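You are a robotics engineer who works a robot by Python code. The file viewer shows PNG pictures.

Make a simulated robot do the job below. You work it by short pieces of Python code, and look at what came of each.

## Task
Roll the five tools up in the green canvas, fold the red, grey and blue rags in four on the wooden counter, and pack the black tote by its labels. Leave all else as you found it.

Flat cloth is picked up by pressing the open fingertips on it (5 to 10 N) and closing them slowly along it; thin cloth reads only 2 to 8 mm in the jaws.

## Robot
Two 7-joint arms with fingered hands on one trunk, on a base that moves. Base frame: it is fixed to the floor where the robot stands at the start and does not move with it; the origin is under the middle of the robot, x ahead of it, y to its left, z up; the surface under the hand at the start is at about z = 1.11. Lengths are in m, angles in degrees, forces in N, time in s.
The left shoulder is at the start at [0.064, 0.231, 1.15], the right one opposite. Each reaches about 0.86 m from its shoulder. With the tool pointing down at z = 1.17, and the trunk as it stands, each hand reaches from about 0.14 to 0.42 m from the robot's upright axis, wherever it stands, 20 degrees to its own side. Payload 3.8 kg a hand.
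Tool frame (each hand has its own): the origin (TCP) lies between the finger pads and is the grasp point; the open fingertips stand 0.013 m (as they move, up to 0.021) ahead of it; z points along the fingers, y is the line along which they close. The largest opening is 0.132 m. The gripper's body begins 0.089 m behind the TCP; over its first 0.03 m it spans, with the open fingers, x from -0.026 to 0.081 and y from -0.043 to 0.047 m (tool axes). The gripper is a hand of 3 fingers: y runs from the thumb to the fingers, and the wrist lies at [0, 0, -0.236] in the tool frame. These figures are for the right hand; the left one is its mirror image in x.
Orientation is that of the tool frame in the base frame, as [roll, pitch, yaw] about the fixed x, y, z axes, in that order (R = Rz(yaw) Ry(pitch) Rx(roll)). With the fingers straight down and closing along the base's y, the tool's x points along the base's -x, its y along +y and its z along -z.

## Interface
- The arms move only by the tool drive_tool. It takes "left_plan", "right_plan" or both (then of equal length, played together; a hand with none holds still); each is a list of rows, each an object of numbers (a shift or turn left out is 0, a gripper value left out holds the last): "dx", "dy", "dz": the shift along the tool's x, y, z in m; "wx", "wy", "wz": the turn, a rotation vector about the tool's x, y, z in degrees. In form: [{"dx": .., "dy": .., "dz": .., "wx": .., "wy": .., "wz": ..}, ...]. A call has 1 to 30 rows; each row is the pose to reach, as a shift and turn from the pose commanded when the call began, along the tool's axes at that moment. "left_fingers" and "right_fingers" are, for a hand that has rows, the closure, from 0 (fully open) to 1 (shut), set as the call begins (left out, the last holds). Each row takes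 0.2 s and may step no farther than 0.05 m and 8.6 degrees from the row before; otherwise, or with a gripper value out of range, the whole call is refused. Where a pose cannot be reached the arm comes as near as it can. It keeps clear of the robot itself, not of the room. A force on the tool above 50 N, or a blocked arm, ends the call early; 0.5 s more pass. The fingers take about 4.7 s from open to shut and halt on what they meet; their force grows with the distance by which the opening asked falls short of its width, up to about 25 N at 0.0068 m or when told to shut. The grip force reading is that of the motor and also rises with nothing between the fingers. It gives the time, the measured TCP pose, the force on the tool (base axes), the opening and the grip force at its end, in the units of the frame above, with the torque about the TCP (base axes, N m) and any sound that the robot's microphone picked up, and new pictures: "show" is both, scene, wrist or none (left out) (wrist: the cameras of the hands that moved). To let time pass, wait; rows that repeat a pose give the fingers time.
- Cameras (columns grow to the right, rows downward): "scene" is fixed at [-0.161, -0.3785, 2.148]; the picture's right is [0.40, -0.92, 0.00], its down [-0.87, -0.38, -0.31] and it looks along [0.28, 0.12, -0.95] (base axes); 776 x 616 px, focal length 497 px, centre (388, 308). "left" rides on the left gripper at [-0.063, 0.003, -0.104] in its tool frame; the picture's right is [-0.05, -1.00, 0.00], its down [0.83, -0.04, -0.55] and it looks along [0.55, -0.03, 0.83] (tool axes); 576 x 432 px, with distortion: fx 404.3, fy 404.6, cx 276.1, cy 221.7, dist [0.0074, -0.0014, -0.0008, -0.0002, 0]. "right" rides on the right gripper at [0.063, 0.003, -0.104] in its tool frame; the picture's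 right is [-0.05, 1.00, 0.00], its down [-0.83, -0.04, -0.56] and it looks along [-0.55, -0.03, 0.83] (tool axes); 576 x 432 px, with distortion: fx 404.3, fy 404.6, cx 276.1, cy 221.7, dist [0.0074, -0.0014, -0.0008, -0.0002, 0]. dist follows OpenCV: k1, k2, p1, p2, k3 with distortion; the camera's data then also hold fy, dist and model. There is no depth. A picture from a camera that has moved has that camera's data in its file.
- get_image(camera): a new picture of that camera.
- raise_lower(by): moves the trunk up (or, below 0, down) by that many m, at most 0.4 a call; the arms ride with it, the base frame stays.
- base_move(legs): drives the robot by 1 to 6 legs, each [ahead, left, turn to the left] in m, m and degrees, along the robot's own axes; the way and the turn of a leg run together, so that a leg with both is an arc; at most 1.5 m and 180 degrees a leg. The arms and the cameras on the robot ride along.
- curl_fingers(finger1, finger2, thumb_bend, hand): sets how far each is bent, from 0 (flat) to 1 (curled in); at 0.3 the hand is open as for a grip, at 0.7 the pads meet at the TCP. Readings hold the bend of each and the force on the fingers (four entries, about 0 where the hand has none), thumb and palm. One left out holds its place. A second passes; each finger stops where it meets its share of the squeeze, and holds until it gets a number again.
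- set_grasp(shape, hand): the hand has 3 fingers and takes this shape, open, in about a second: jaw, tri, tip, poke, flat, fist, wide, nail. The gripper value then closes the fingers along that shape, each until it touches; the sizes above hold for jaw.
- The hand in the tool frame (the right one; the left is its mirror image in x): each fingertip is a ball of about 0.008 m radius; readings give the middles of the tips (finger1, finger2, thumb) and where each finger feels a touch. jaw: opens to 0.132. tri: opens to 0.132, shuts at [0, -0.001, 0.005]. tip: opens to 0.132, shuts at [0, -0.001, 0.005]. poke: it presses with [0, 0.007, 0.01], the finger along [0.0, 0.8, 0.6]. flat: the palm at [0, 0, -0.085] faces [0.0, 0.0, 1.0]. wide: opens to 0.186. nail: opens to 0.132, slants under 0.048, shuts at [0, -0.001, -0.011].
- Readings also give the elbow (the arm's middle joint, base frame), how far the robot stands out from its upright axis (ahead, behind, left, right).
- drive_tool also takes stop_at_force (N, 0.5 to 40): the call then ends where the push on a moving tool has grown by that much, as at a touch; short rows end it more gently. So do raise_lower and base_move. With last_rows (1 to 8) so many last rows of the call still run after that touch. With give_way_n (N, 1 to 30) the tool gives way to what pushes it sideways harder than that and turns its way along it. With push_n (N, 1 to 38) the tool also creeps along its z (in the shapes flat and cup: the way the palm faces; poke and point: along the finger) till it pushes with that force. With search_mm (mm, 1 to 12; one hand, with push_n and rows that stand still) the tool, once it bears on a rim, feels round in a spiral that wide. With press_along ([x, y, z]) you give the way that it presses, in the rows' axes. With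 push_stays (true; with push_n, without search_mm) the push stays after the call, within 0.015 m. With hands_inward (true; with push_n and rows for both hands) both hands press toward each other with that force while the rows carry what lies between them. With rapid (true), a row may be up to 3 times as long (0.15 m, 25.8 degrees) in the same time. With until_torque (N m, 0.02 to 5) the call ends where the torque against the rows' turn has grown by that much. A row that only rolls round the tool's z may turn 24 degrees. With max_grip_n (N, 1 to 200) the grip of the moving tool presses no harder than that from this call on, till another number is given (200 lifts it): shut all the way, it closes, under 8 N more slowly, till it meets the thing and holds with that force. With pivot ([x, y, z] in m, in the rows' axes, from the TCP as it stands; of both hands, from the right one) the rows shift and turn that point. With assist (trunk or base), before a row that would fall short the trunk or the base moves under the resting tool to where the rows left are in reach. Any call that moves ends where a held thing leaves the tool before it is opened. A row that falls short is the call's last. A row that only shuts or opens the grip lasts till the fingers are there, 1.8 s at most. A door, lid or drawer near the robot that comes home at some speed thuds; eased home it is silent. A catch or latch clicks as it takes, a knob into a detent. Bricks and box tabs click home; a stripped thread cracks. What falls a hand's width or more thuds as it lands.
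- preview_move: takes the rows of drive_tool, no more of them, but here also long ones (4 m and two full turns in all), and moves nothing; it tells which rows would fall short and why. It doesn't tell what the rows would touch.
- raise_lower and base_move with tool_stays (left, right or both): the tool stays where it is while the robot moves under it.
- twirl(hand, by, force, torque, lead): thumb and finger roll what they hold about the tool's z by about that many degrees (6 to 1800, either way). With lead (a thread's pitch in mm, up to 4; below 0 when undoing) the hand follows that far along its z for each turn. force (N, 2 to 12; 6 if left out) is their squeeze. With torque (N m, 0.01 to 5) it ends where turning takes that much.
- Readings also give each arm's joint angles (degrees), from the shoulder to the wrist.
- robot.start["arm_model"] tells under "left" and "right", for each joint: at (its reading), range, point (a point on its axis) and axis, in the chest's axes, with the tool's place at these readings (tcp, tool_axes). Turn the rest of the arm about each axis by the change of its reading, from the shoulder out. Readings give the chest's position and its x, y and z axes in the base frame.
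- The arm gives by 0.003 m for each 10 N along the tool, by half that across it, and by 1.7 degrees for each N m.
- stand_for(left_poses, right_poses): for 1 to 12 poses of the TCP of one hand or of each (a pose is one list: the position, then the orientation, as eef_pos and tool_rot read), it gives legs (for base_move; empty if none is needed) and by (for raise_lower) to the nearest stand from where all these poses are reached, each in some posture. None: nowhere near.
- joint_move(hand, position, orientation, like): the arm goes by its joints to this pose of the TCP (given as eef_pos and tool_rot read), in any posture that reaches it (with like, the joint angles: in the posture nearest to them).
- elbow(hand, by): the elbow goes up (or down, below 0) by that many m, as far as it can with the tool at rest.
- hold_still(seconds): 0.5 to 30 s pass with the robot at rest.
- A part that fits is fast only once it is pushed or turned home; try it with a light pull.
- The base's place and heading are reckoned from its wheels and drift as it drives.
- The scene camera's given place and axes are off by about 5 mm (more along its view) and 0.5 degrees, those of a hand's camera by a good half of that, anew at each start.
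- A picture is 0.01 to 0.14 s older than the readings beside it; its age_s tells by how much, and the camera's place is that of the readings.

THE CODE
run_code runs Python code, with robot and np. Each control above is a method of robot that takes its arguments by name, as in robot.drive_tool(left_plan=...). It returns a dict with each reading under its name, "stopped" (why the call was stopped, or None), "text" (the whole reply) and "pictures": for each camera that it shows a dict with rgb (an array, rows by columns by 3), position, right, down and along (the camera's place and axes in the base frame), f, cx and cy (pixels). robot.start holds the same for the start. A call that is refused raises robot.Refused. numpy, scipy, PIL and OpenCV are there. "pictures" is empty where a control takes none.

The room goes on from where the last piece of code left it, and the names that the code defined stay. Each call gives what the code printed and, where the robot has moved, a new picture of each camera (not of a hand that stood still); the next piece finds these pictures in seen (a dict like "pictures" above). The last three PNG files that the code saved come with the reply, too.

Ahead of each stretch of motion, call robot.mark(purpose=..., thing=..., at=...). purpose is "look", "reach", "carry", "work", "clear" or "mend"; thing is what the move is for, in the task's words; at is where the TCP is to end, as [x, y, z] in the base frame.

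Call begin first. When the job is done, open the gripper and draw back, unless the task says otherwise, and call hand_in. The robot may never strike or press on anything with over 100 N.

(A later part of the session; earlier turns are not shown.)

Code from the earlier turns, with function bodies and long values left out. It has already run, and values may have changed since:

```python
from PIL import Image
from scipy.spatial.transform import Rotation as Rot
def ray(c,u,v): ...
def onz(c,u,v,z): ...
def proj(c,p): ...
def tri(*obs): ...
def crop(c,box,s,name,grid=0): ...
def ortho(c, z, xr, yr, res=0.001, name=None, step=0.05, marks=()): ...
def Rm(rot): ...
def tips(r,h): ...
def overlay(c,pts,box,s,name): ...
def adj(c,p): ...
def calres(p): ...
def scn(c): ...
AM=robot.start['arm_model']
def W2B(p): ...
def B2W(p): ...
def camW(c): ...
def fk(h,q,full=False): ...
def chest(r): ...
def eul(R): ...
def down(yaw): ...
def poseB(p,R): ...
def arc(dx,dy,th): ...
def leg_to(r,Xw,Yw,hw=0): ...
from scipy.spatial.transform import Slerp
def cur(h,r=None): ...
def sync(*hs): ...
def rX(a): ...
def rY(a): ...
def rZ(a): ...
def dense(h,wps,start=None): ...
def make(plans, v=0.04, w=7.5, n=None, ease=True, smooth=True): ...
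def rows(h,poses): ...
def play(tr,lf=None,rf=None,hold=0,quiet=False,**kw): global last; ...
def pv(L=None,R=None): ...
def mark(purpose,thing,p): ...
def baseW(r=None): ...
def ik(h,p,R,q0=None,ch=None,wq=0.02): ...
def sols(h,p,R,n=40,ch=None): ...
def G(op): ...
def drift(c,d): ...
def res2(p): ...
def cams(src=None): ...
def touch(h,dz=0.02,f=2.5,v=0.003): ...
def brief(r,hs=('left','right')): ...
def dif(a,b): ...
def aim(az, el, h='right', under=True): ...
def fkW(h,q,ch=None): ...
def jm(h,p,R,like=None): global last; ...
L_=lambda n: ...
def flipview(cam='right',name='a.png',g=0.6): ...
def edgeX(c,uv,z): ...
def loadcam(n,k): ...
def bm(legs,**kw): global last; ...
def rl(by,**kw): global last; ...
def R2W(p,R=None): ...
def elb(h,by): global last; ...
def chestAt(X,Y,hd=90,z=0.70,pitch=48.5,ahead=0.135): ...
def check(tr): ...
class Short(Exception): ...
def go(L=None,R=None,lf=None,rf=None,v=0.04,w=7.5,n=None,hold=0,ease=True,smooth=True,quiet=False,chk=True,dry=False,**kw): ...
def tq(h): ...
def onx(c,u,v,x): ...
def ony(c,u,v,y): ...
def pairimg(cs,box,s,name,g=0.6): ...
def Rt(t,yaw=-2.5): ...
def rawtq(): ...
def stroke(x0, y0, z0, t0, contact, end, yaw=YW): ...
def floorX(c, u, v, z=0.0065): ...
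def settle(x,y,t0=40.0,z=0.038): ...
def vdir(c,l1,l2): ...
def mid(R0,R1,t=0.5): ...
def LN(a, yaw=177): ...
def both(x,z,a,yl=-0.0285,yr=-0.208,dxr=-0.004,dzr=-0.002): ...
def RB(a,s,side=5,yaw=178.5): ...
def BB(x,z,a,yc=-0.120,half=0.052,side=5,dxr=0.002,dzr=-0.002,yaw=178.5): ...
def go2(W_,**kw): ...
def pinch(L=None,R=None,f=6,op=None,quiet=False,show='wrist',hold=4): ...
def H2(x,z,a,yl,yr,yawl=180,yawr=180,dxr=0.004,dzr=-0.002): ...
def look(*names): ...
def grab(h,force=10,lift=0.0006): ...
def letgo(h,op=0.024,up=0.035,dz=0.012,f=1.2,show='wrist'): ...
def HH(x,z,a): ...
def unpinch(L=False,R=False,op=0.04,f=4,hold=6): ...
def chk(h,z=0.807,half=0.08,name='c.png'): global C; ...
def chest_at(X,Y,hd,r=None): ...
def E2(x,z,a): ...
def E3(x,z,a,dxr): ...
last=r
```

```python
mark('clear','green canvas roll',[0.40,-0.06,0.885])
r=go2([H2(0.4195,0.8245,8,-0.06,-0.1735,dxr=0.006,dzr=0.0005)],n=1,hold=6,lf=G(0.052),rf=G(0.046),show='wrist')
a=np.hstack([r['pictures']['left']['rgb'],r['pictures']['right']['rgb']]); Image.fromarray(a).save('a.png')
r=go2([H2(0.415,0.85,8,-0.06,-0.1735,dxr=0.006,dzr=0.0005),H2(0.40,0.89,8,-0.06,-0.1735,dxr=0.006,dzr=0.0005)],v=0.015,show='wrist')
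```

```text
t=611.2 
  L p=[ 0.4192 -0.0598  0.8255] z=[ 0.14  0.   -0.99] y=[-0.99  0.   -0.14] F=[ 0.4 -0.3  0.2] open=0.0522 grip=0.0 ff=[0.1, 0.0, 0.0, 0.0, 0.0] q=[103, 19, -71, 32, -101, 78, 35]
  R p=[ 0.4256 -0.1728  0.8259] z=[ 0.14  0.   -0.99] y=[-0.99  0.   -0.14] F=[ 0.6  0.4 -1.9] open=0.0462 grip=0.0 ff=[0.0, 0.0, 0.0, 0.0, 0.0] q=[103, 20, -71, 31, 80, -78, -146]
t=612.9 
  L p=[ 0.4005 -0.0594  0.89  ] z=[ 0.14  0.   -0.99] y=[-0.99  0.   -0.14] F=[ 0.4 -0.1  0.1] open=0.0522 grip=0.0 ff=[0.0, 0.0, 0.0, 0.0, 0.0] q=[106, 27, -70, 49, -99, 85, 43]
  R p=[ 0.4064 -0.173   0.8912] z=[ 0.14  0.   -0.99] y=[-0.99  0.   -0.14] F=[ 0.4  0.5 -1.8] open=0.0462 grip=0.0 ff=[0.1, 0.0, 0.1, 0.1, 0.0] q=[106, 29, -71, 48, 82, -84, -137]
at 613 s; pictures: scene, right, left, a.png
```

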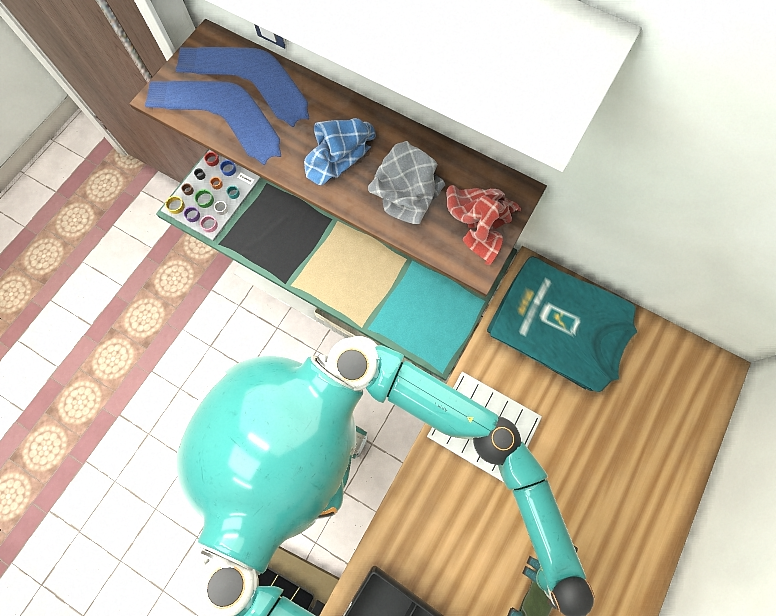

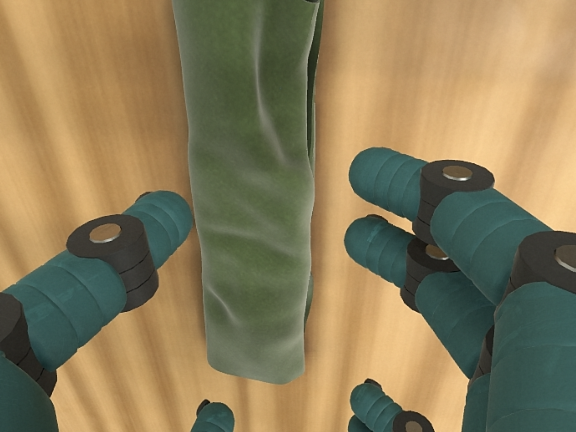

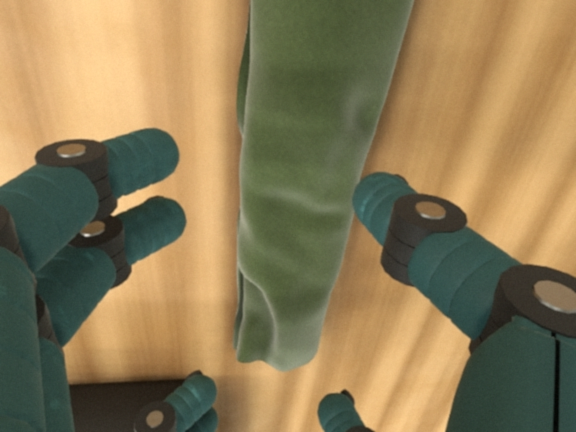

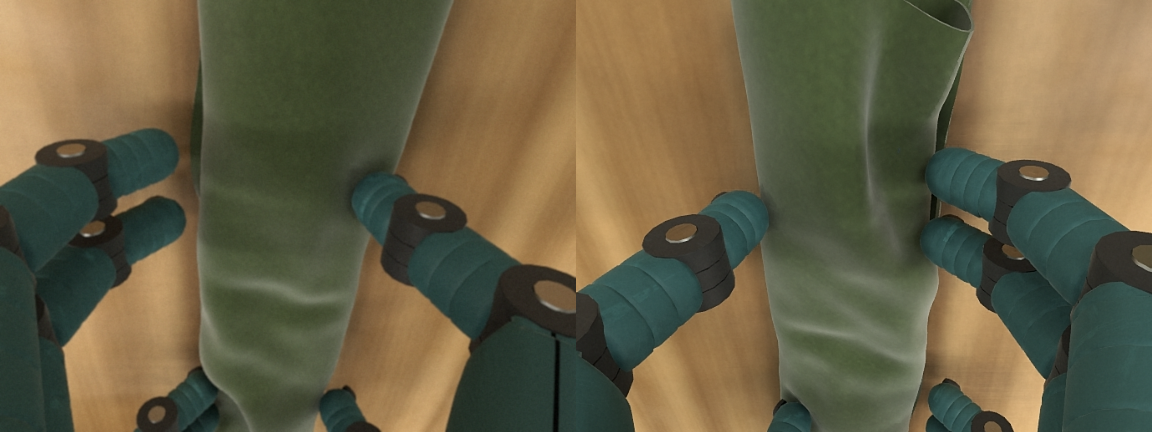

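```python
C=look()
A=ortho(C['left'],0.812,(0.34,0.52),(-0.28,0.06),0.0005,'a.png',step=0.02)
B=ortho(C['right'],0.812,(0.34,0.52),(-0.28,0.06),0.0005,'b.png',step=0.02)
ortho(C['scene'],1.13,(-0.65,0.05),(0.36,0.72),0.0007,'c.png',step=0.05)
print(C['scene']['position'], baseW())
```

```text
[-0.0436 -0.0268  2.1444] (array([-0.2637, -0.1148]), np.float64(0.4692754071996319))
at 613 s; pictures: a.png, b.png, c.png
```

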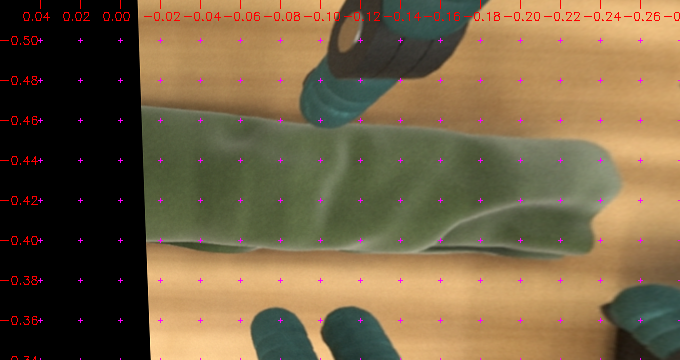

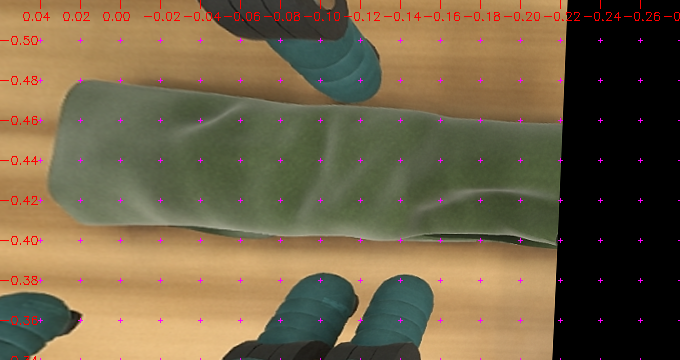

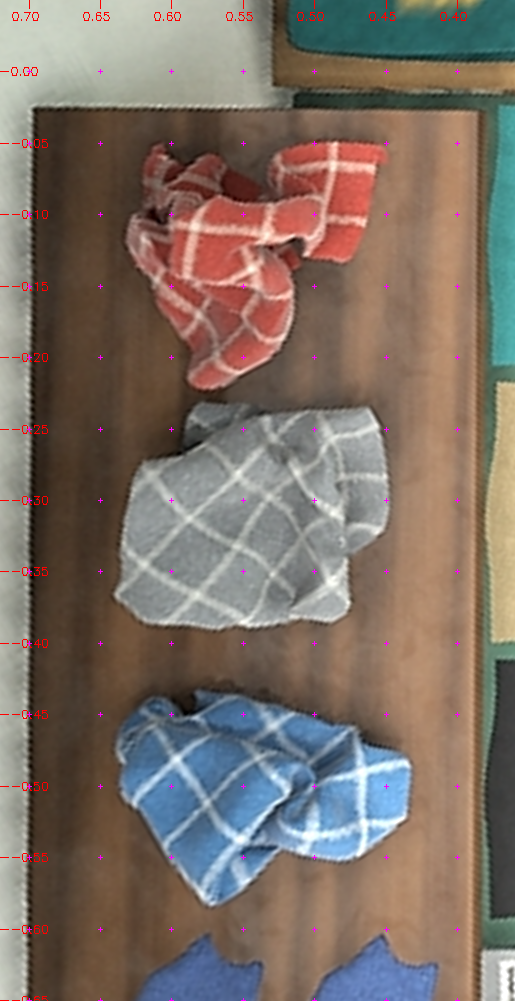

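```python
print(robot.start['arm_model']['left'])
print(last['stands out'], B2W(last['left_elbow']), B2W(last['right_elbow']), last['trunk travel left (down, up)'])
crop(C['scene'],(280,100,550,280),4,'a.png',grid=20)
```

```text
{'at': [156.22, 31.83, -94.36, 60.91, -43.63, 102.87, -26.91], 'range': [[-66.0, 170.0], [-23.0, 147.0], [-147.0, 147.0], [2.0, 144.0], [-164.0, 164.0], [-115.0, 115.0], [-172.0, 172.0]], 'point': [[0.02, 0.1739, 0.0], [0.0282, 0.2314, 0.0373], [0.066, 0.2294, 0.1264], [0.1591, 0.1958, 0.3313], [0.199, 0.1269, 0.3913], [0.2676, -0.0486, 0.4652], [0.287, -0.0486, 0.4137]], 'axis': [[0.0, -0.9553, -0.2955], [-0.9151, -0.1192, 0.3852], [-0.3901, 0.0202, -0.9205], [0.9047, 0.1942, -0.3792], [-0.3392, 0.8669, -0.3654], [0.8327, 0.4574, 0.3121], [-0.3512, 0.0004, 0.9363]], 'slides': [False, False, False, False, False, False, False], 'tcp': [0.3506, -0.0486, 0.2439], 'tool_axes': [[-0.9363, -0.0054, -0.3512], [-0.0049, 1.0, -0.0022], [0.3512, -0.0004, -0.9363]]}
[0.73, 0.28, 0.31, 0.32] [0.1284 0.122  1.123 ] [ 0.1336 -0.3538  1.125 ] [-0.422, 0.06]
at 613 s; pictures: a.png
```

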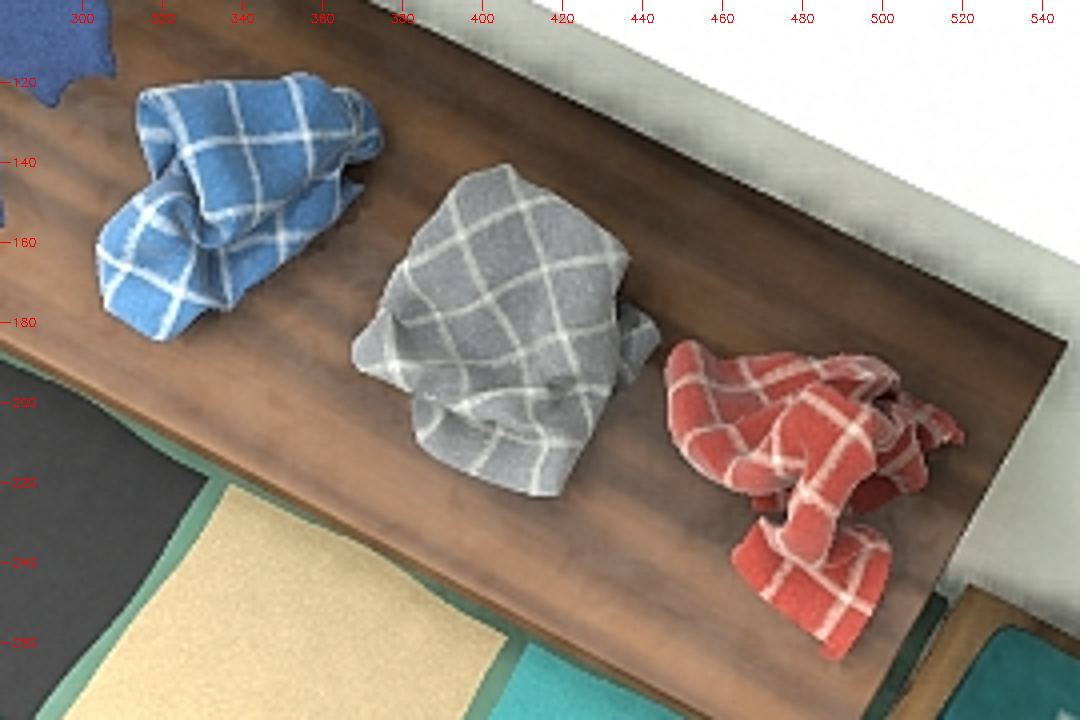

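```python
def chain(h,wps,q0=None,ch=None,n=6,start=None,verbose=True):
    Ps,Rs=dense(h,wps,start); q=np.array(last[h+'_joint angles'] if q0 is None else q0,float); rg=np.array(AM[h]['range'])
    for i in range(len(Ps)-1):
        S=Slerp([0,1],Rot.from_matrix([Rs[i],Rs[i+1]])); em=0
        for t in np.linspace(0,1,n+1)[1:]:
            q,e,pts=ik(h,Ps[i]+(Ps[i+1]-Ps[i])*t,S(t).as_matrix(),q,ch); em=max(em,e)
        if verbose: print(Ps[i+1].round(3),'err %.1f'%em,q.round(0),'marg',np.min(np.minimum(q-rg[:,0],rg[:,1]-q)).round(0),'elbow',pts[3].round(2),'wrist',pts[5].round(2))
    return q
for nm,p in [('red',(-0.07,0.475,1.13)),('grey',(-0.26,0.47,1.13)),('blue',(-0.5,0.46,1.13))]:
    for yaw in (90,135,180,225,270):
        s=sols('left',np.array(p),down(yaw),n=12)
        print(nm,yaw,[(int(m),q.round(0).astype(int).tolist(),e.round(2).tolist()) for m,q,e in s[:2]])
```

```text
red 90 [(19, [140, 42, 81, 101, -124, -95, -31], [0.06, 0.21, 1.32]), (2, [96, 144, -64, 100, -63, 108, -104], [-0.33, 0.38, 1.26])]
red 135 [(12, [132, 43, 77, 101, -119, -102, 10], [0.07, 0.22, 1.29]), (4, [165, 40, 93, 101, 35, 76, -147], [-0.03, 0.18, 1.42])]
red 180 [(15, [135, 42, 79, 101, -121, -99, 57], [0.07, 0.22, 1.3]), (2, [94, 145, -63, 100, -62, 106, -15], [-0.34, 0.38, 1.27])]
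red 225 [(22, [143, 41, 82, 101, 53, 92, -73], [0.05, 0.2, 1.34]), (2, [105, 142, -67, 101, 113, -113, -146], [-0.33, 0.4, 1.24])]
red 270 [(20, [143, 41, 82, 101, -126, -92, 152], [0.05, 0.2, 1.34]), (3, [103, 143, -66, 101, -66, 112, 78], [-0.33, 0.39, 1.24])]
grey 90 [(2, [116, 73, 66, 105, -115, -113, -73], [-0.01, 0.37, 1.24])]
grey 135 [(2, [168, 53, 65, 107, -143, -76, 1], [-0.07, 0.25, 1.41]), (2, [116, 73, 66, 105, -115, -113, -28], [-0.01, 0.37, 1.24])]
grey 180 [(17, [152, 60, 63, 106, -131, -87, 34], [-0.02, 0.29, 1.36]), (2, [116, 73, 66, 105, 65, 113, -163], [-0.01, 0.37, 1.24])]
grey 225 [(13, [133, 67, 63, 106, -121, -101, 69], [-0.01, 0.33, 1.29]), (2, [116, 73, 66, 105, 65, 113, -118], [-0.01, 0.37, 1.24])]
grey 270 [(3, [118, 72, 65, 105, 64, 111, -72], [-0.01, 0.36, 1.25]), (2, [168, 53, 65, 107, 37, 76, -45], [-0.07, 0.25, 1.41])]
blue 90 [(2, [88, 114, 90, 80, -106, -113, -88], [-0.23, 0.42, 1.24]), (2, [88, 114, 91, 80, 74, 113, 92], [-0.23, 0.42, 1.24])]
blue 135 [(2, [88, 114, 90, 80, -106, -113, -43], [-0.23, 0.42, 1.24]), (2, [88, 114, 91, 80, 74, 113, 137], [-0.23, 0.42, 1.24])]
blue 180 [(3, [66, 115, 114, 80, -109, -112, 2], [-0.23, 0.42, 1.25])]
blue 225 [(3, [70, 114, 110, 80, 71, 112, -133], [-0.23, 0.42, 1.25])]
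blue 270 [(3, [60, 115, 120, 81, 70, 111, -88], [-0.23, 0.42, 1.25]), (2, [88, 114, 90, 80, -106, -113, 92], [-0.23, 0.42, 1.24])]
at 613 s; pictures: none, as the robot has not moved
```

```python
def bodyW(X,Y,hd,ahead,left,z): return np.r_[X,Y,0]+rZ(hd)@np.array([ahead,left,z])
qn=np.array(last['left_joint angles'],float)
for nm,p,yaw,hds in [('red',(-0.077,0.478,1.13),135,(30,45,60)),('grey',(-0.26,0.48,1.13),135,(50,65,80)),('blue',(-0.5,0.47,1.13),180,(80,90,100))]:
    for (X,Y) in [(-0.29,-0.115),(-0.29,-0.03)]:
      for hd in hds:
        ch=chest_at(X,Y,hd)
        q,e,pts=ik('left',np.array(p),down(yaw),[150,35,-90,70,-60,100,0],ch)
        print(nm,X,Y,hd,'err %.1f'%e,q.round(0),pts[3].round(2))
```

```text
red -0.29 -0.115 30 err 0.0 [138.  90. -98.  84. -68. 105. -52.] [-0.36  0.41  1.28]
red -0.29 -0.115 45 err 0.0 [134.  65. -93.  67. -66. 102. -59.] [-0.35  0.38  1.29]
red -0.29 -0.115 60 err 0.0 [134.  36. -91.  38. -66. 104. -74.] [-0.31  0.32  1.28]
red -0.29 -0.03 30 err 0.0 [141.  91. -95. 100. -63. 104. -36.] [-0.36  0.5   1.28]
red -0.29 -0.03 45 err 0.0 [136.  68. -90.  86. -62. 100. -43.] [-0.37  0.46  1.3 ]
red -0.29 -0.03 60 err 0.0 [136.  44. -87.  67. -63. 100. -53.] [-0.36  0.41  1.3 ]
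grey -0.29 -0.115 50 err 0.0 [138.  88. -94.  90. -66. 104. -64.] [-0.52  0.36  1.28]
grey -0.29 -0.115 65 err 0.0 [134.  64. -89.  74. -65. 102. -71.] [-0.51  0.33  1.29]
grey -0.29 -0.115 80 err 0.0 [135.  37. -87.  49. -66. 103. -83.] [-0.47  0.28  1.29]
grey -0.29 -0.03 50 err 0.0 [141.  92. -91. 108. -60. 103. -48.] [-0.54  0.44  1.28]
grey -0.29 -0.03 65 err 0.0 [136.  70. -86.  95. -61. 100. -55.] [-0.54  0.41  1.3 ]
grey -0.29 -0.03 80 err 0.0 [135.  47. -82.  77. -63. 100. -64.] [-0.53  0.36  1.3 ]
blue -0.29 -0.115 80 err 0.0 [135.  74. -94.  76. -65. 102. -50.] [-0.67  0.23  1.29]
blue -0.29 -0.115 90 err 0.0 [134.  56. -92.  62. -65. 102. -56.] [-0.64  0.22  1.29]
blue -0.29 -0.115 100 err 0.0 [134.  37. -91.  42. -65. 104. -66.] [-0.59  0.2   1.28]
blue -0.29 -0.03 80 err 0.0 [140.  85. -93.  98. -62. 102. -37.] [-0.72  0.28  1.29]
blue -0.29 -0.03 90 err 0.0 [137.  69. -90.  89. -62. 100. -41.] [-0.7   0.26  1.3 ]
blue -0.29 -0.03 100 err 0.0 [136.  54. -87.  77. -62. 100. -47.] [-0.68  0.24  1.3 ]
at 613 s; pictures: none, as the robot has not moved
```

```python
def RL(yaw,lean=0,d=0): return rZ(d)@rY(-lean)@rZ(-d)@down(yaw)
sync()
mark('reach','red rag',[-0.077,0.478,1.13])
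WL=[(np.array([0.34,0.02,1.04]),RL(140,12)),(np.array([0.265,0.115,1.215]),RL(90,15,10))]
WR=[(np.array([0.28,-0.27,0.97]),RL(180,5)),(np.array([0.14,-0.39,1.0]),RL(180,0))]
chain('left',WL); chain('right',WR)
r=go(L=WL,R=WR,lf=G(0.04),rf=G(0.04),v=0.045,w=8)
print(B2W(r['left_elbow']),B2W(r['right_elbow']),r['stands out'])
```

```text
[0.34 0.02 1.04] err 0.0 [112.  51. -65.  80. -92.  97.  13.] marg 18.0 elbow [0.1  0.24 1.2 ] wrist [0.29 0.02 1.27]
[0.265 0.115 1.215] err 0.0 [129.  67. -62.  84. -81. 113. -42.] marg 2.0 elbow [0.04 0.29 1.28] wrist [0.2  0.1  1.44]
[ 0.28 -0.27  0.97] err 0.0 [ 104.   59.  -65.   95.   91.  -95. -120.] marg 20.0 elbow [ 0.09 -0.51  1.17] wrist [ 0.26 -0.27  1.21]
[ 0.14 -0.39  1.  ] err 0.0 [  97.   90.  -58.  123.  107.  -95. -121.] marg 20.0 elbow [-0.04 -0.63  1.2 ] wrist [ 0.14 -0.39  1.24]
t=615.9 
  L p=[0.2649 0.1152 1.2163] z=[ 0.25  0.04 -0.97] y=[-0.01  1.    0.04] F=[ 0.3 -0.2  0.2] open=0.0400 grip=0.0 ff=[0.0, 0.0, 0.0, 0.1, 0.1] q=[139, 69, -78, 83, -74, 106, -44]
  R p=[ 0.1402 -0.3904  1.0019] z=[ 0. -0. -1.] y=[-1. -0. -0.] F=[ 0.8  0.3 -1.9] open=0.0395 grip=0.1 ff=[0.0, 0.0, 0.0, 0.0, 0.0] q=[96, 90, -56, 123, 107, -96, -121]
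[0.0154 0.2948 1.3121] [-0.0361 -0.6287  1.1979] [0.58, 0.28, 0.48, 0.58]
at 616 s; pictures: scene, right, left
```

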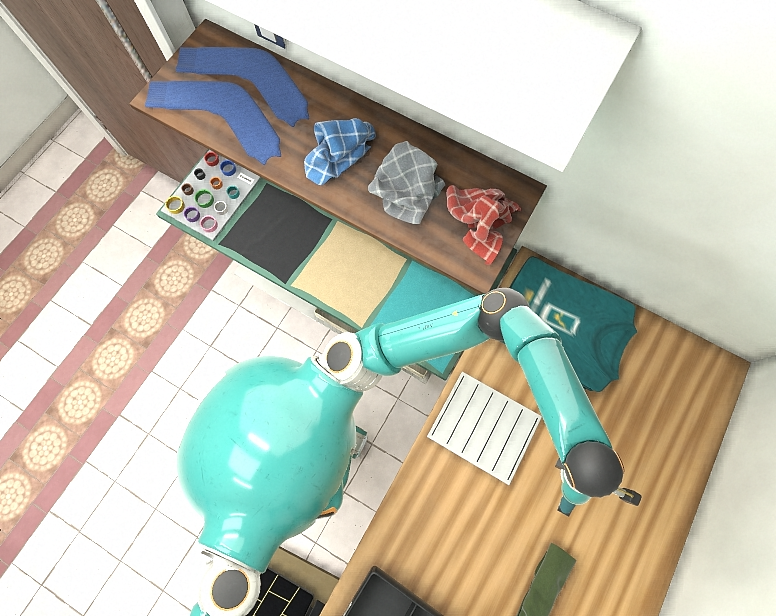

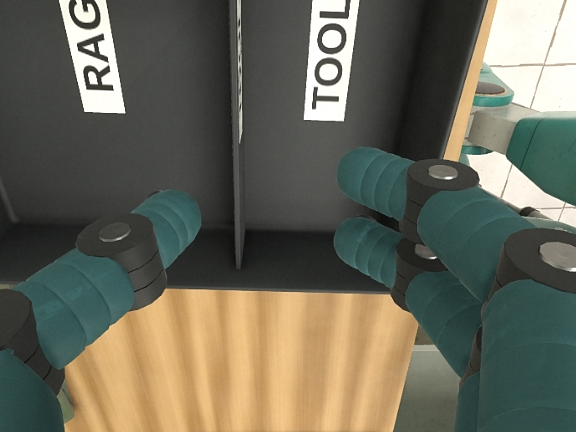

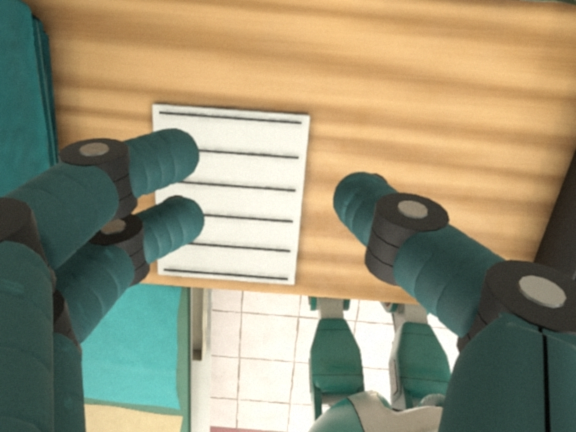

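```python
lg=leg_to(last,-0.29,-0.115,45); print(lg)
r=bm([lg] if np.ndim(lg)==1 else lg)
C=look('scene','left')
ortho(C['left'],1.12,(-0.22,0.02),(0.38,0.62),0.0004,'a.png',step=0.02)
```

```text
[-0.02498100976609901, 0.010223840417657252, 44.53072459280037]
t=618.4 
  L p=[-0.0721  0.4165  1.2154] z=[ 0.15  0.21 -0.97] y=[-0.7   0.71  0.04] F=[0.4 0.1 0.2] open=0.0400 grip=0.0 ff=[0.1, 0.0, 0.0, 0.0, 0.0] q=[139, 69, -78, 84, -74, 106, -44]
  R p=[ 0.1913 -0.0316  1.0016] z=[ 0. -0. -1.] y=[-0.71 -0.7  -0.  ] F=[ 0.1  0.7 -2.1] open=0.0395 grip=0.0 ff=[0.0, 0.0, 0.0, 0.0, 0.1] q=[96, 90, -56, 123, 107, -96, -121]
base (array([-0.2906, -0.1129]), np.float64(44.66927540719963)) elbows [-0.38  0.37  1.31] [ 0.23 -0.32  1.2 ] [0.58, 0.28, 0.48, 0.58]
at 618 s; pictures: scene, right, left, a.png
```

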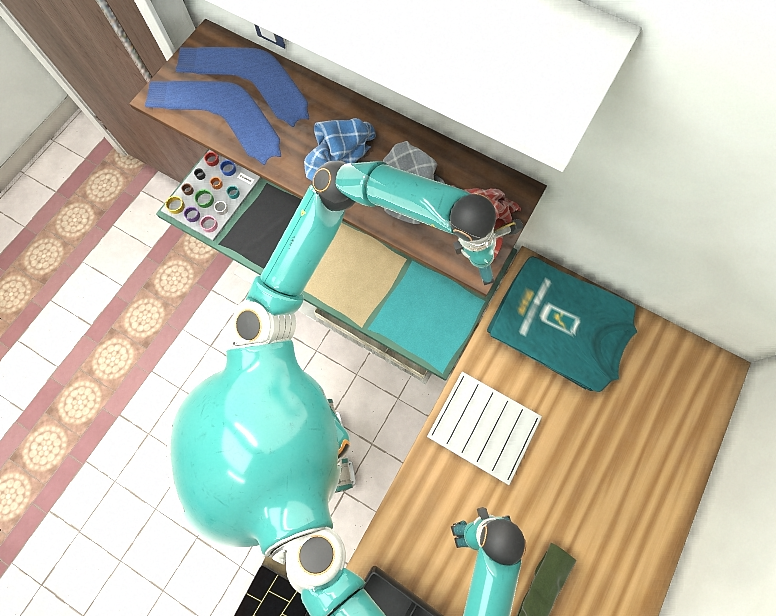

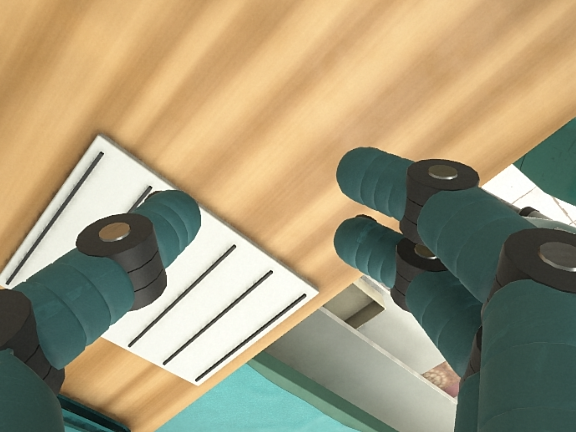

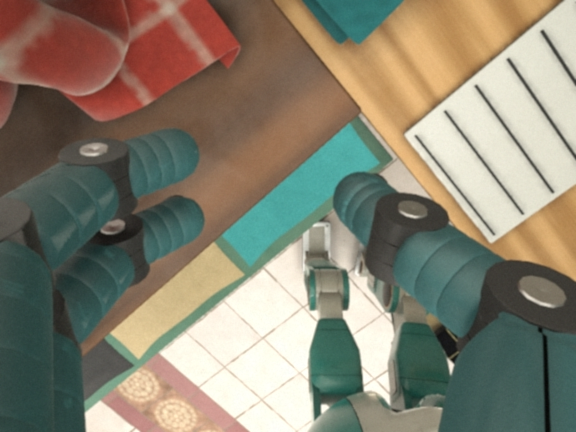

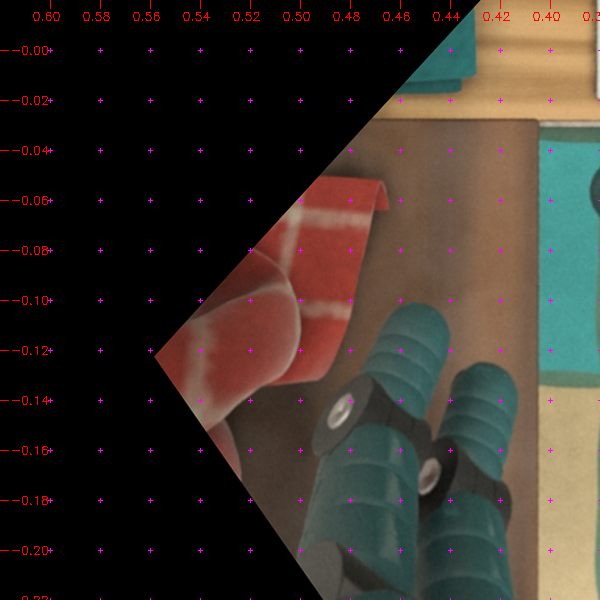

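```python
r=go(L=[(np.array([-0.070,0.47,1.19]),RL(120,5,55)),(np.array([-0.067,0.503,1.172]),down(108))],lf=G(0.035),v=0.03,show='wrist')
C=cams(last['pictures']); chk('left',1.118,0.08)
print(B2W(r['left_elbow']))
```

```text
t=619.9 
  L p=[-0.0676  0.5033  1.1716] z=[-0.   -0.01 -1.  ] y=[-0.31  0.95 -0.01] F=[0.4 0.2 0.5] open=0.0357 grip=0.0 ff=[0.0, 0.0, 0.0, 0.0, 0.0] q=[134, 57, -89, 48, -70, 111, -96]
[array([-0.0643,  0.5316,  1.1665]), array([-0.0868,  0.5241,  1.167 ]), array([-0.06  ,  0.4784,  1.1672])]
[-0.3072  0.3663  1.2942]
at 620 s; pictures: scene, left, c.png
```

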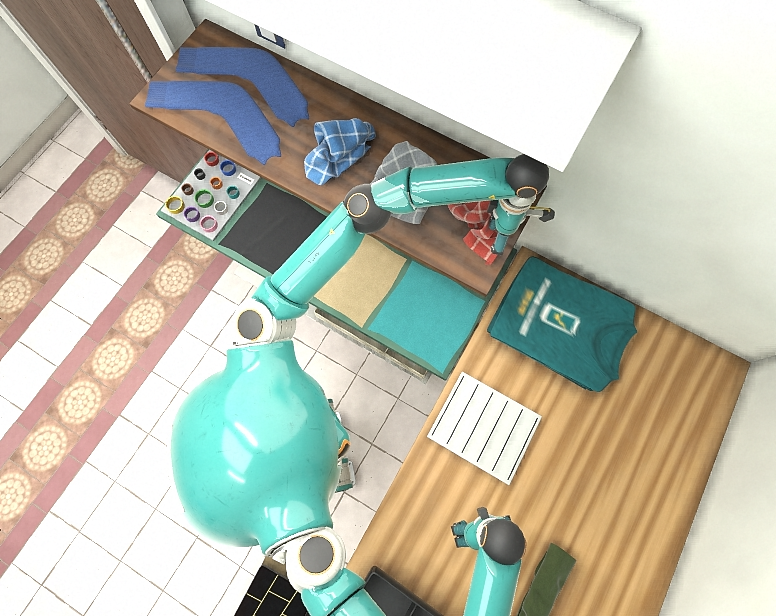

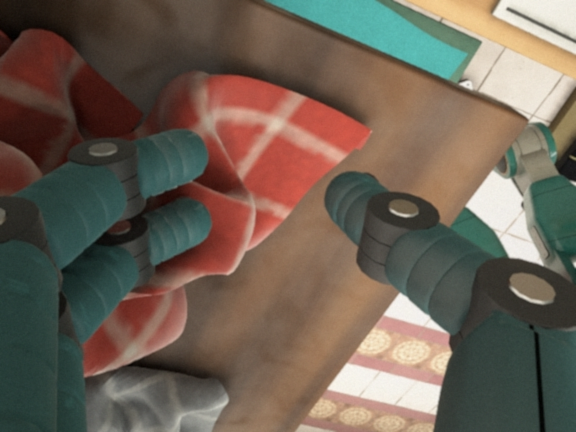

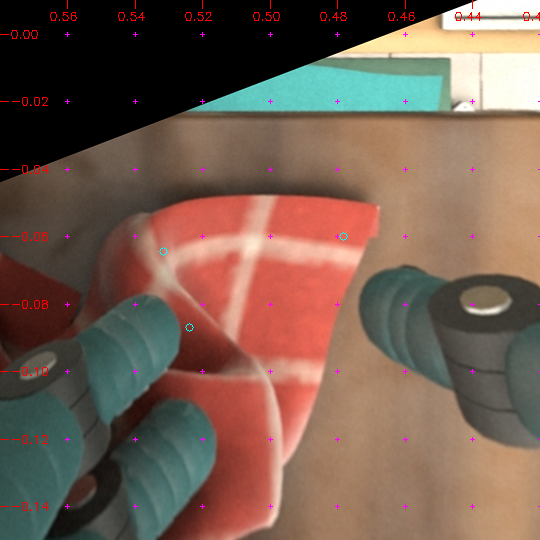

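```python
r=go(L=[(np.array([-0.066,0.505,1.15]),down(100))],lf=G(0.031),v=0.02,quiet=True)
r=touch('left',0.04,2.5,v=0.005); brief(r,['left'])
r=pinch(L=True,f=7,hold=5)
print(last['left_fingertips'])
```

```text
t=622.8 STOPPED: stopped in row 8 (left hand): the force on the tool changed by as much as was asked; the commanded pose now li 
  L p=[-0.0668  0.5046  1.1258] z=[-0. -0. -1.] y=[-0.17  0.98 -0.  ] F=[0.5 0.4 2. ] open=0.0310 grip=0.0 ff=[0.0, 0.0, 0.0, 0.0, 0.0] q=[130, 61, -87, 57, -71, 105, -100]
t=622.8 STOPPED: stopped in row 8 (left hand): the force on the tool changed by as much as was asked; the commanded pose now li 
  L p=[-0.0668  0.5046  1.1258] z=[-0. -0. -1.] y=[-0.17  0.98 -0.  ] F=[0.5 0.4 2. ] open=0.0310 grip=0.0 ff=[0.0, 0.0, 0.0, 0.0, 0.0] q=[130, 61, -87, 57, -71, 105, -100]
pressed {'left': np.float64(1.1248)} {'left': 6.7}
t=627.4 
  L p=[-0.0664  0.5053  1.1228] z=[-0. -0. -1.] y=[-0.17  0.98 -0.  ] F=[1.  0.8 4.5] open=0.0000 grip=24.9 ff=[0.1, 0.0, 0.0, 0.1, 0.0] q=[129, 61, -87, 57, -71, 105, -100]
[[-0.0117, -0.0002, 0.0031], [0.0118, 0.0008, 0.0036], [-0.0006, 0.0002, 0.0001]]
at 628 s; pictures: scene, left
```

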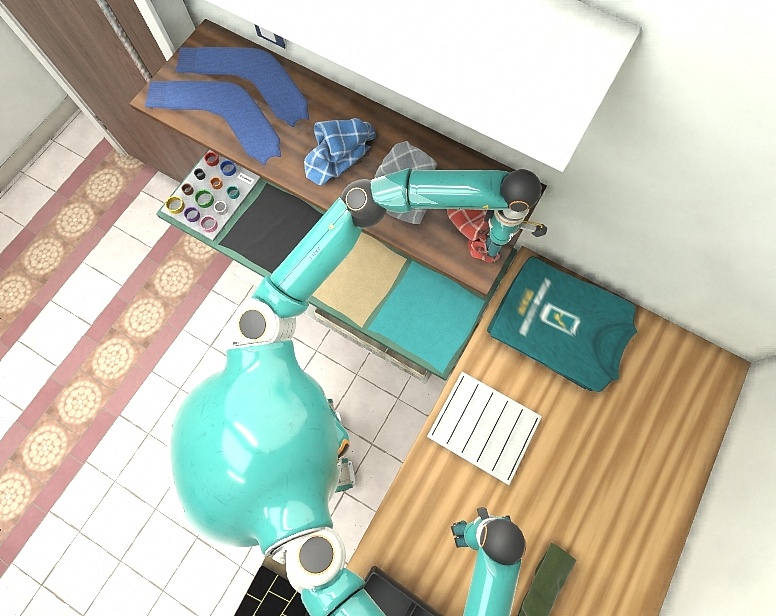

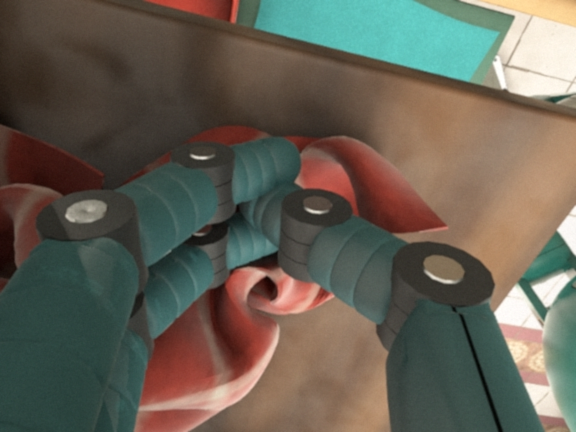

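```python
mark('carry','red rag',[0.25,0.0,1.2])
r=go(L=[np.array([-0.066,0.495,1.168])],v=0.015,hold=1,show='wrist')
print(last['left_fingertips'])
```

```text
t=630.5 
  L p=[-0.0656  0.4944  1.1675] z=[-0. -0. -1.] y=[-0.17  0.98 -0.  ] F=[0.5 0.4 0.2] open=0.0000 grip=2.8 ff=[0.0, 0.1, 0.1, 0.1, 0.0] q=[134, 58, -86, 51, -71, 110, -101]
[[-0.0124, 0.0016, 0.0035], [0.0121, 0.0033, 0.0035], [-0.0001, -0.0029, 0.0019]]
at 630 s; pictures: scene, left
```

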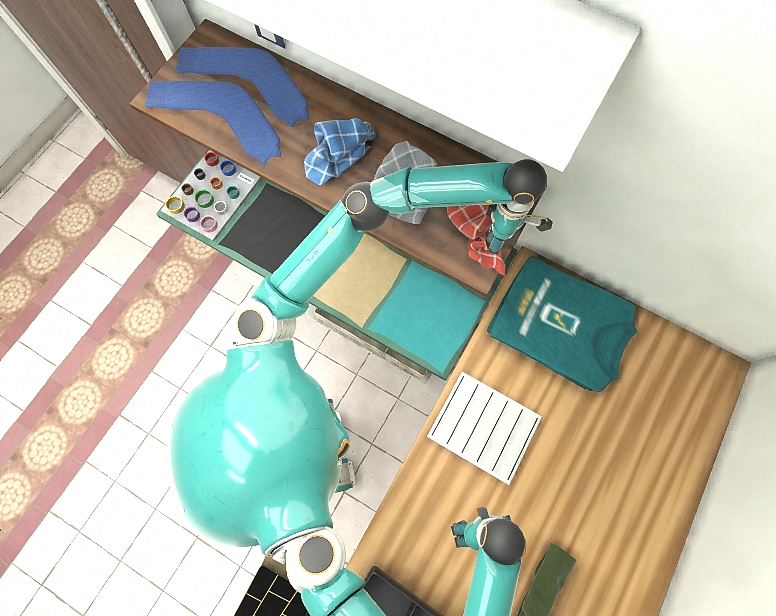

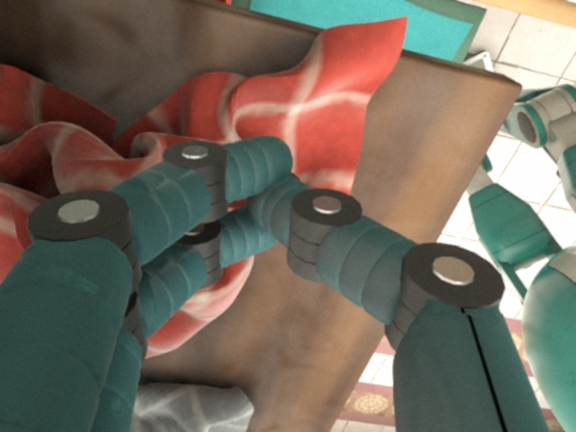

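```python
C=look('scene','left')
ortho(C['left'],1.112,(-0.14,0.02),(0.42,0.58),0.0003,'a.png',step=0.02)
crop(C['scene'],(430,170,550,290),6,'b.png',grid=20)
```

```text
at 630 s; pictures: a.png, b.png
```

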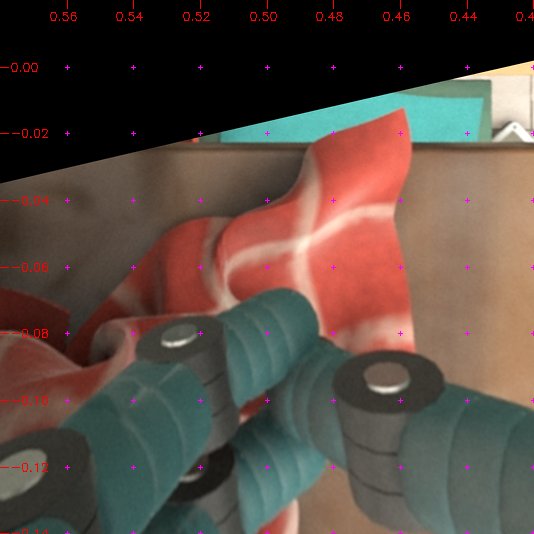

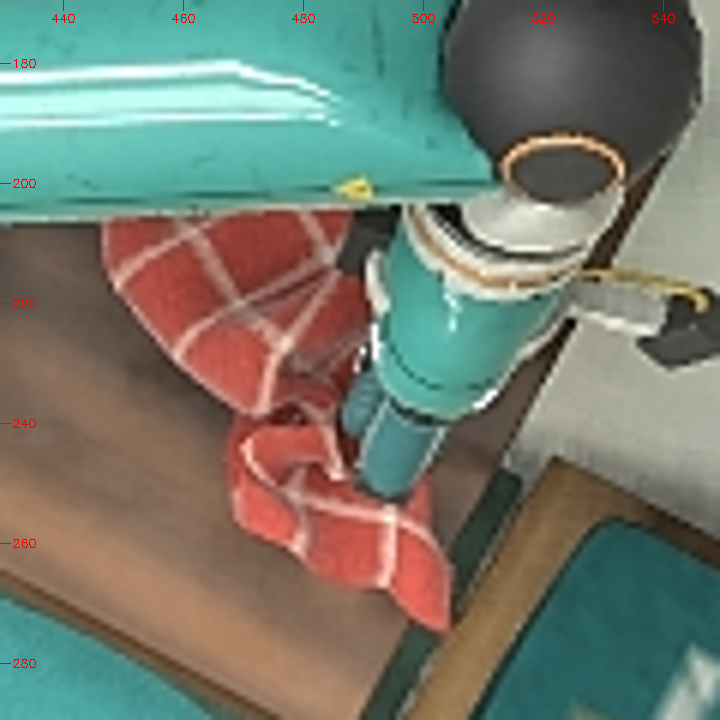

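```python
mark('mend','red rag',[-0.066,0.481,1.124])
r=go(L=[(np.array([-0.066,0.482,1.148]),down(166))],lf=G(0.049),v=0.02,show='wrist')
chk('left',1.112,0.07,'a.png')
```

```text
t=632.8 
  L p=[-0.0655  0.4818  1.1475] z=[-0.  0. -1.] y=[-0.97  0.24  0.  ] F=[0.4 0.3 0.5] open=0.0500 grip=0.0 ff=[0.1, 0.1, 0.1, 0.1, 0.0] q=[135, 62, -93, 60, -66, 105, -31]
[array([-0.0938,  0.5009,  1.1425]), array([-0.0993,  0.4779,  1.1429]), array([-0.0321,  0.4739,  1.1436])]
at 633 s; pictures: scene, left, a.png
```

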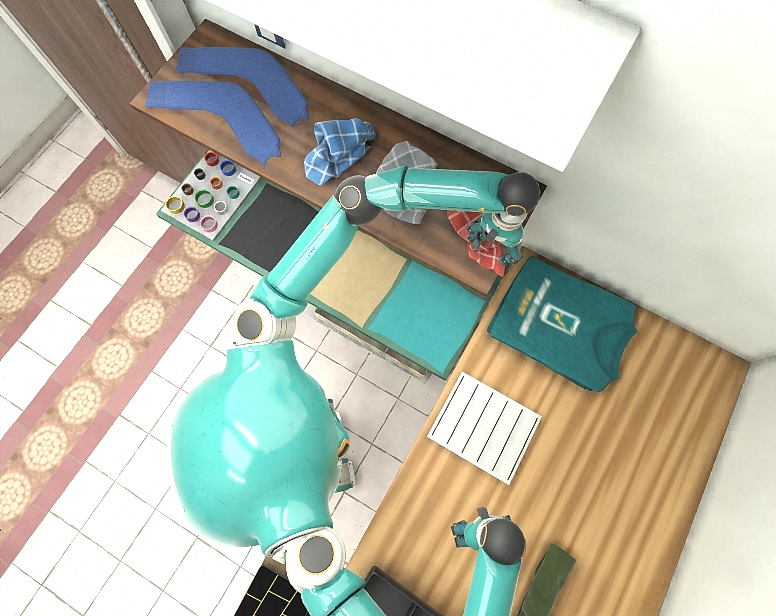

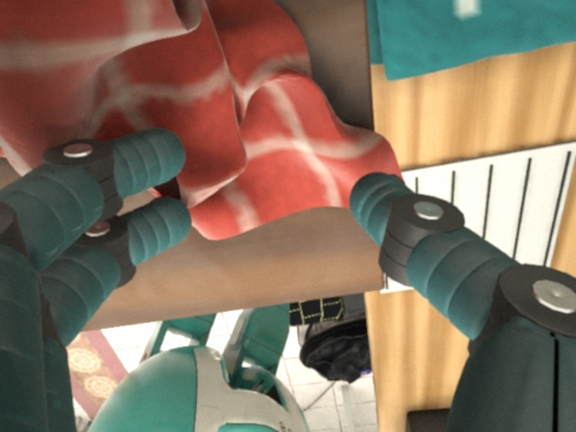

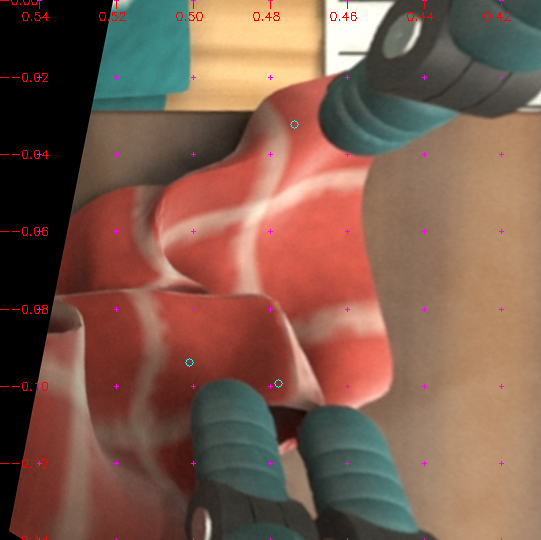

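```python
r=go(L=[(np.array([-0.070,0.477,1.135]),down(170))],v=0.01,quiet=True)
r=touch('left',0.02,2.5,v=0.005)
r=pinch(L=True,f=7,hold=6)
print(last['left_fingertips'])
Image.fromarray(r['pictures']['left']['rgb']).save('a.png')
mark('carry','red rag',[0.25,0.0,1.2])
r=go(L=[np.array([-0.070,0.470,1.168])],v=0.015,hold=1,show='wrist')
print(last['left_fingertips'])
```

```text
t=635.1 STOPPED: stopped in row 4 (left hand): the force on the tool changed by as much as was asked; the commanded pose now li 
  L p=[-0.0702  0.4759  1.127 ] z=[ 0. -0. -1.] y=[-0.98  0.17 -0.  ] F=[0.9 0.4 2.3] open=0.0495 grip=0.0 ff=[0.0, 0.0, 0.0, 0.0, 0.0] q=[134, 64, -93, 66, -66, 102, -24]
pressed {'left': np.float64(1.1259)} {'left': 6.6}
t=640.2 
  L p=[-0.0703  0.4764  1.1257] z=[ 0.  0. -1.] y=[-0.98  0.17 -0.  ] F=[0.5 1.2 6.6] open=0.0000 grip=25.0 ff=[0.0, 0.0, 0.1, 0.0, 0.1] q=[134, 64, -93, 67, -66, 102, -24]
[[-0.0121, 0.0075, 0.0053], [0.0115, 0.0098, 0.0051], [-0.0005, -0.0029, 0.0043]]
t=641.7 
  L p=[-0.0694  0.4705  1.1673] z=[ 0. -0. -1.] y=[-0.98  0.17 -0.  ] F=[0.4 0.4 0.1] open=0.0000 grip=24.5 ff=[0.0, 0.0, 0.1, 0.0, 0.1] q=[137, 62, -92, 61, -66, 107, -26]
[[-0.0121, 0.0075, 0.0053], [0.0115, 0.0098, 0.0051], [-0.0005, -0.0029, 0.0043]]
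at 642 s; pictures: scene, left, a.png
```

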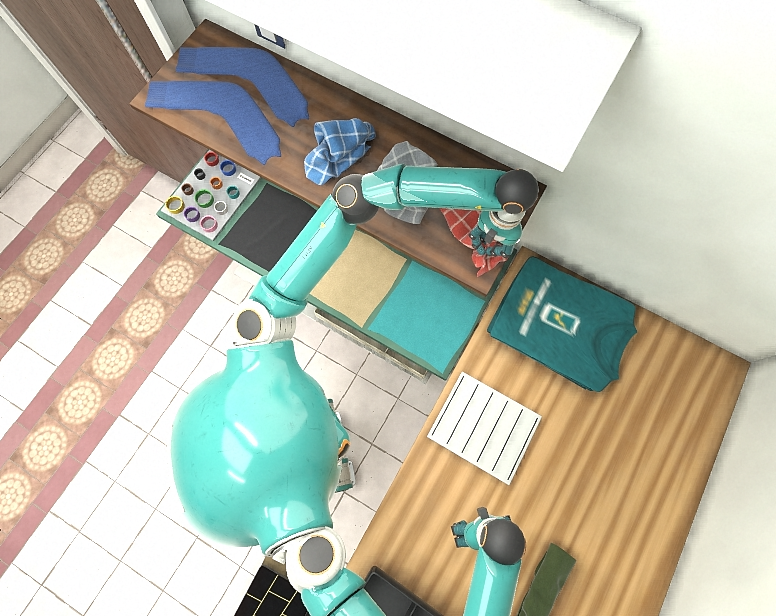

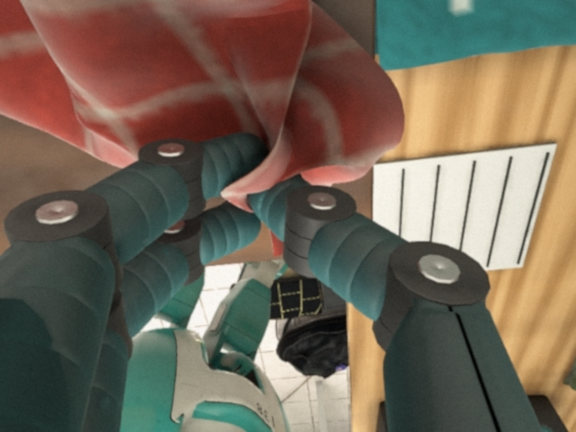

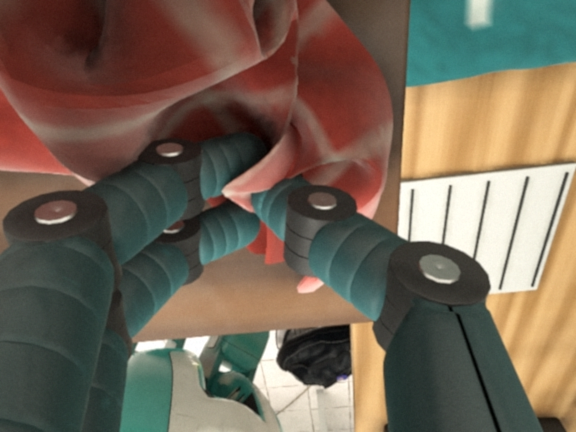

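```python
WL=[(np.array([-0.06,0.41,1.215]),RL(185,12,50)),(np.array([-0.012,0.30,1.27]),RL(205,28,45))]
chain('left',WL)
r=go(L=WL,v=0.03,show='wrist')
lg=leg_to(last,-0.31,-0.09,0); print(lg)
r=bm([lg])
```

```text
[-0.06   0.41   1.215] err 0.0 [146.  67. -90.  79. -67. 101.   4.] marg 14.0 elbow [-0.37  0.36  1.33] wrist [-0.09  0.37  1.45]
[-0.012  0.3    1.27 ] err 0.0 [157.  61. -89.  92. -70.  94.  44.] marg 13.0 elbow [-0.36  0.32  1.38] wrist [-0.09  0.22  1.48]
t=643.9 
  L p=[-0.0114  0.3002  1.2686] z=[ 0.33  0.33 -0.88] y=[-0.83 -0.35 -0.44] F=[0.3 0.2 0. ] open=0.0000 grip=25.1 ff=[0.0, 0.0, 0.1, 0.0, 0.1] q=[156, 61, -88, 92, -70, 94, 44]
[-0.00948008175357462, 0.029245479484158475, -44.76927540719963]
t=646.8 
  L p=[0.1841 0.0019 1.2684] z=[ 0.47 -0.   -0.88] y=[-0.83  0.35 -0.44] F=[ 0.1 -0.1 -0.1] open=0.0000 grip=25.0 ff=[0.0, 0.1, 0.1, 0.1, 0.1] q=[156, 61, -88, 92, -70, 94, 44]
  R p=[ 0.0907 -0.3753  1.0016] z=[-0. -0. -1.] y=[-1.    0.02  0.  ] F=[ 0.3  0.6 -2.1] open=0.0395 grip=0.1 ff=[0.0, 0.0, 0.0, 0.1, 0.0] q=[96, 90, -56, 123, 107, -96, -121]
base (array([-0.3049, -0.0945]), np.float64(-0.33072459280036526)) elbows [-0.05  0.26  1.38] [-0.09 -0.61  1.2 ] [0.52, 0.28, 0.42, 0.58]
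at 647 s; pictures: scene, right, left
```

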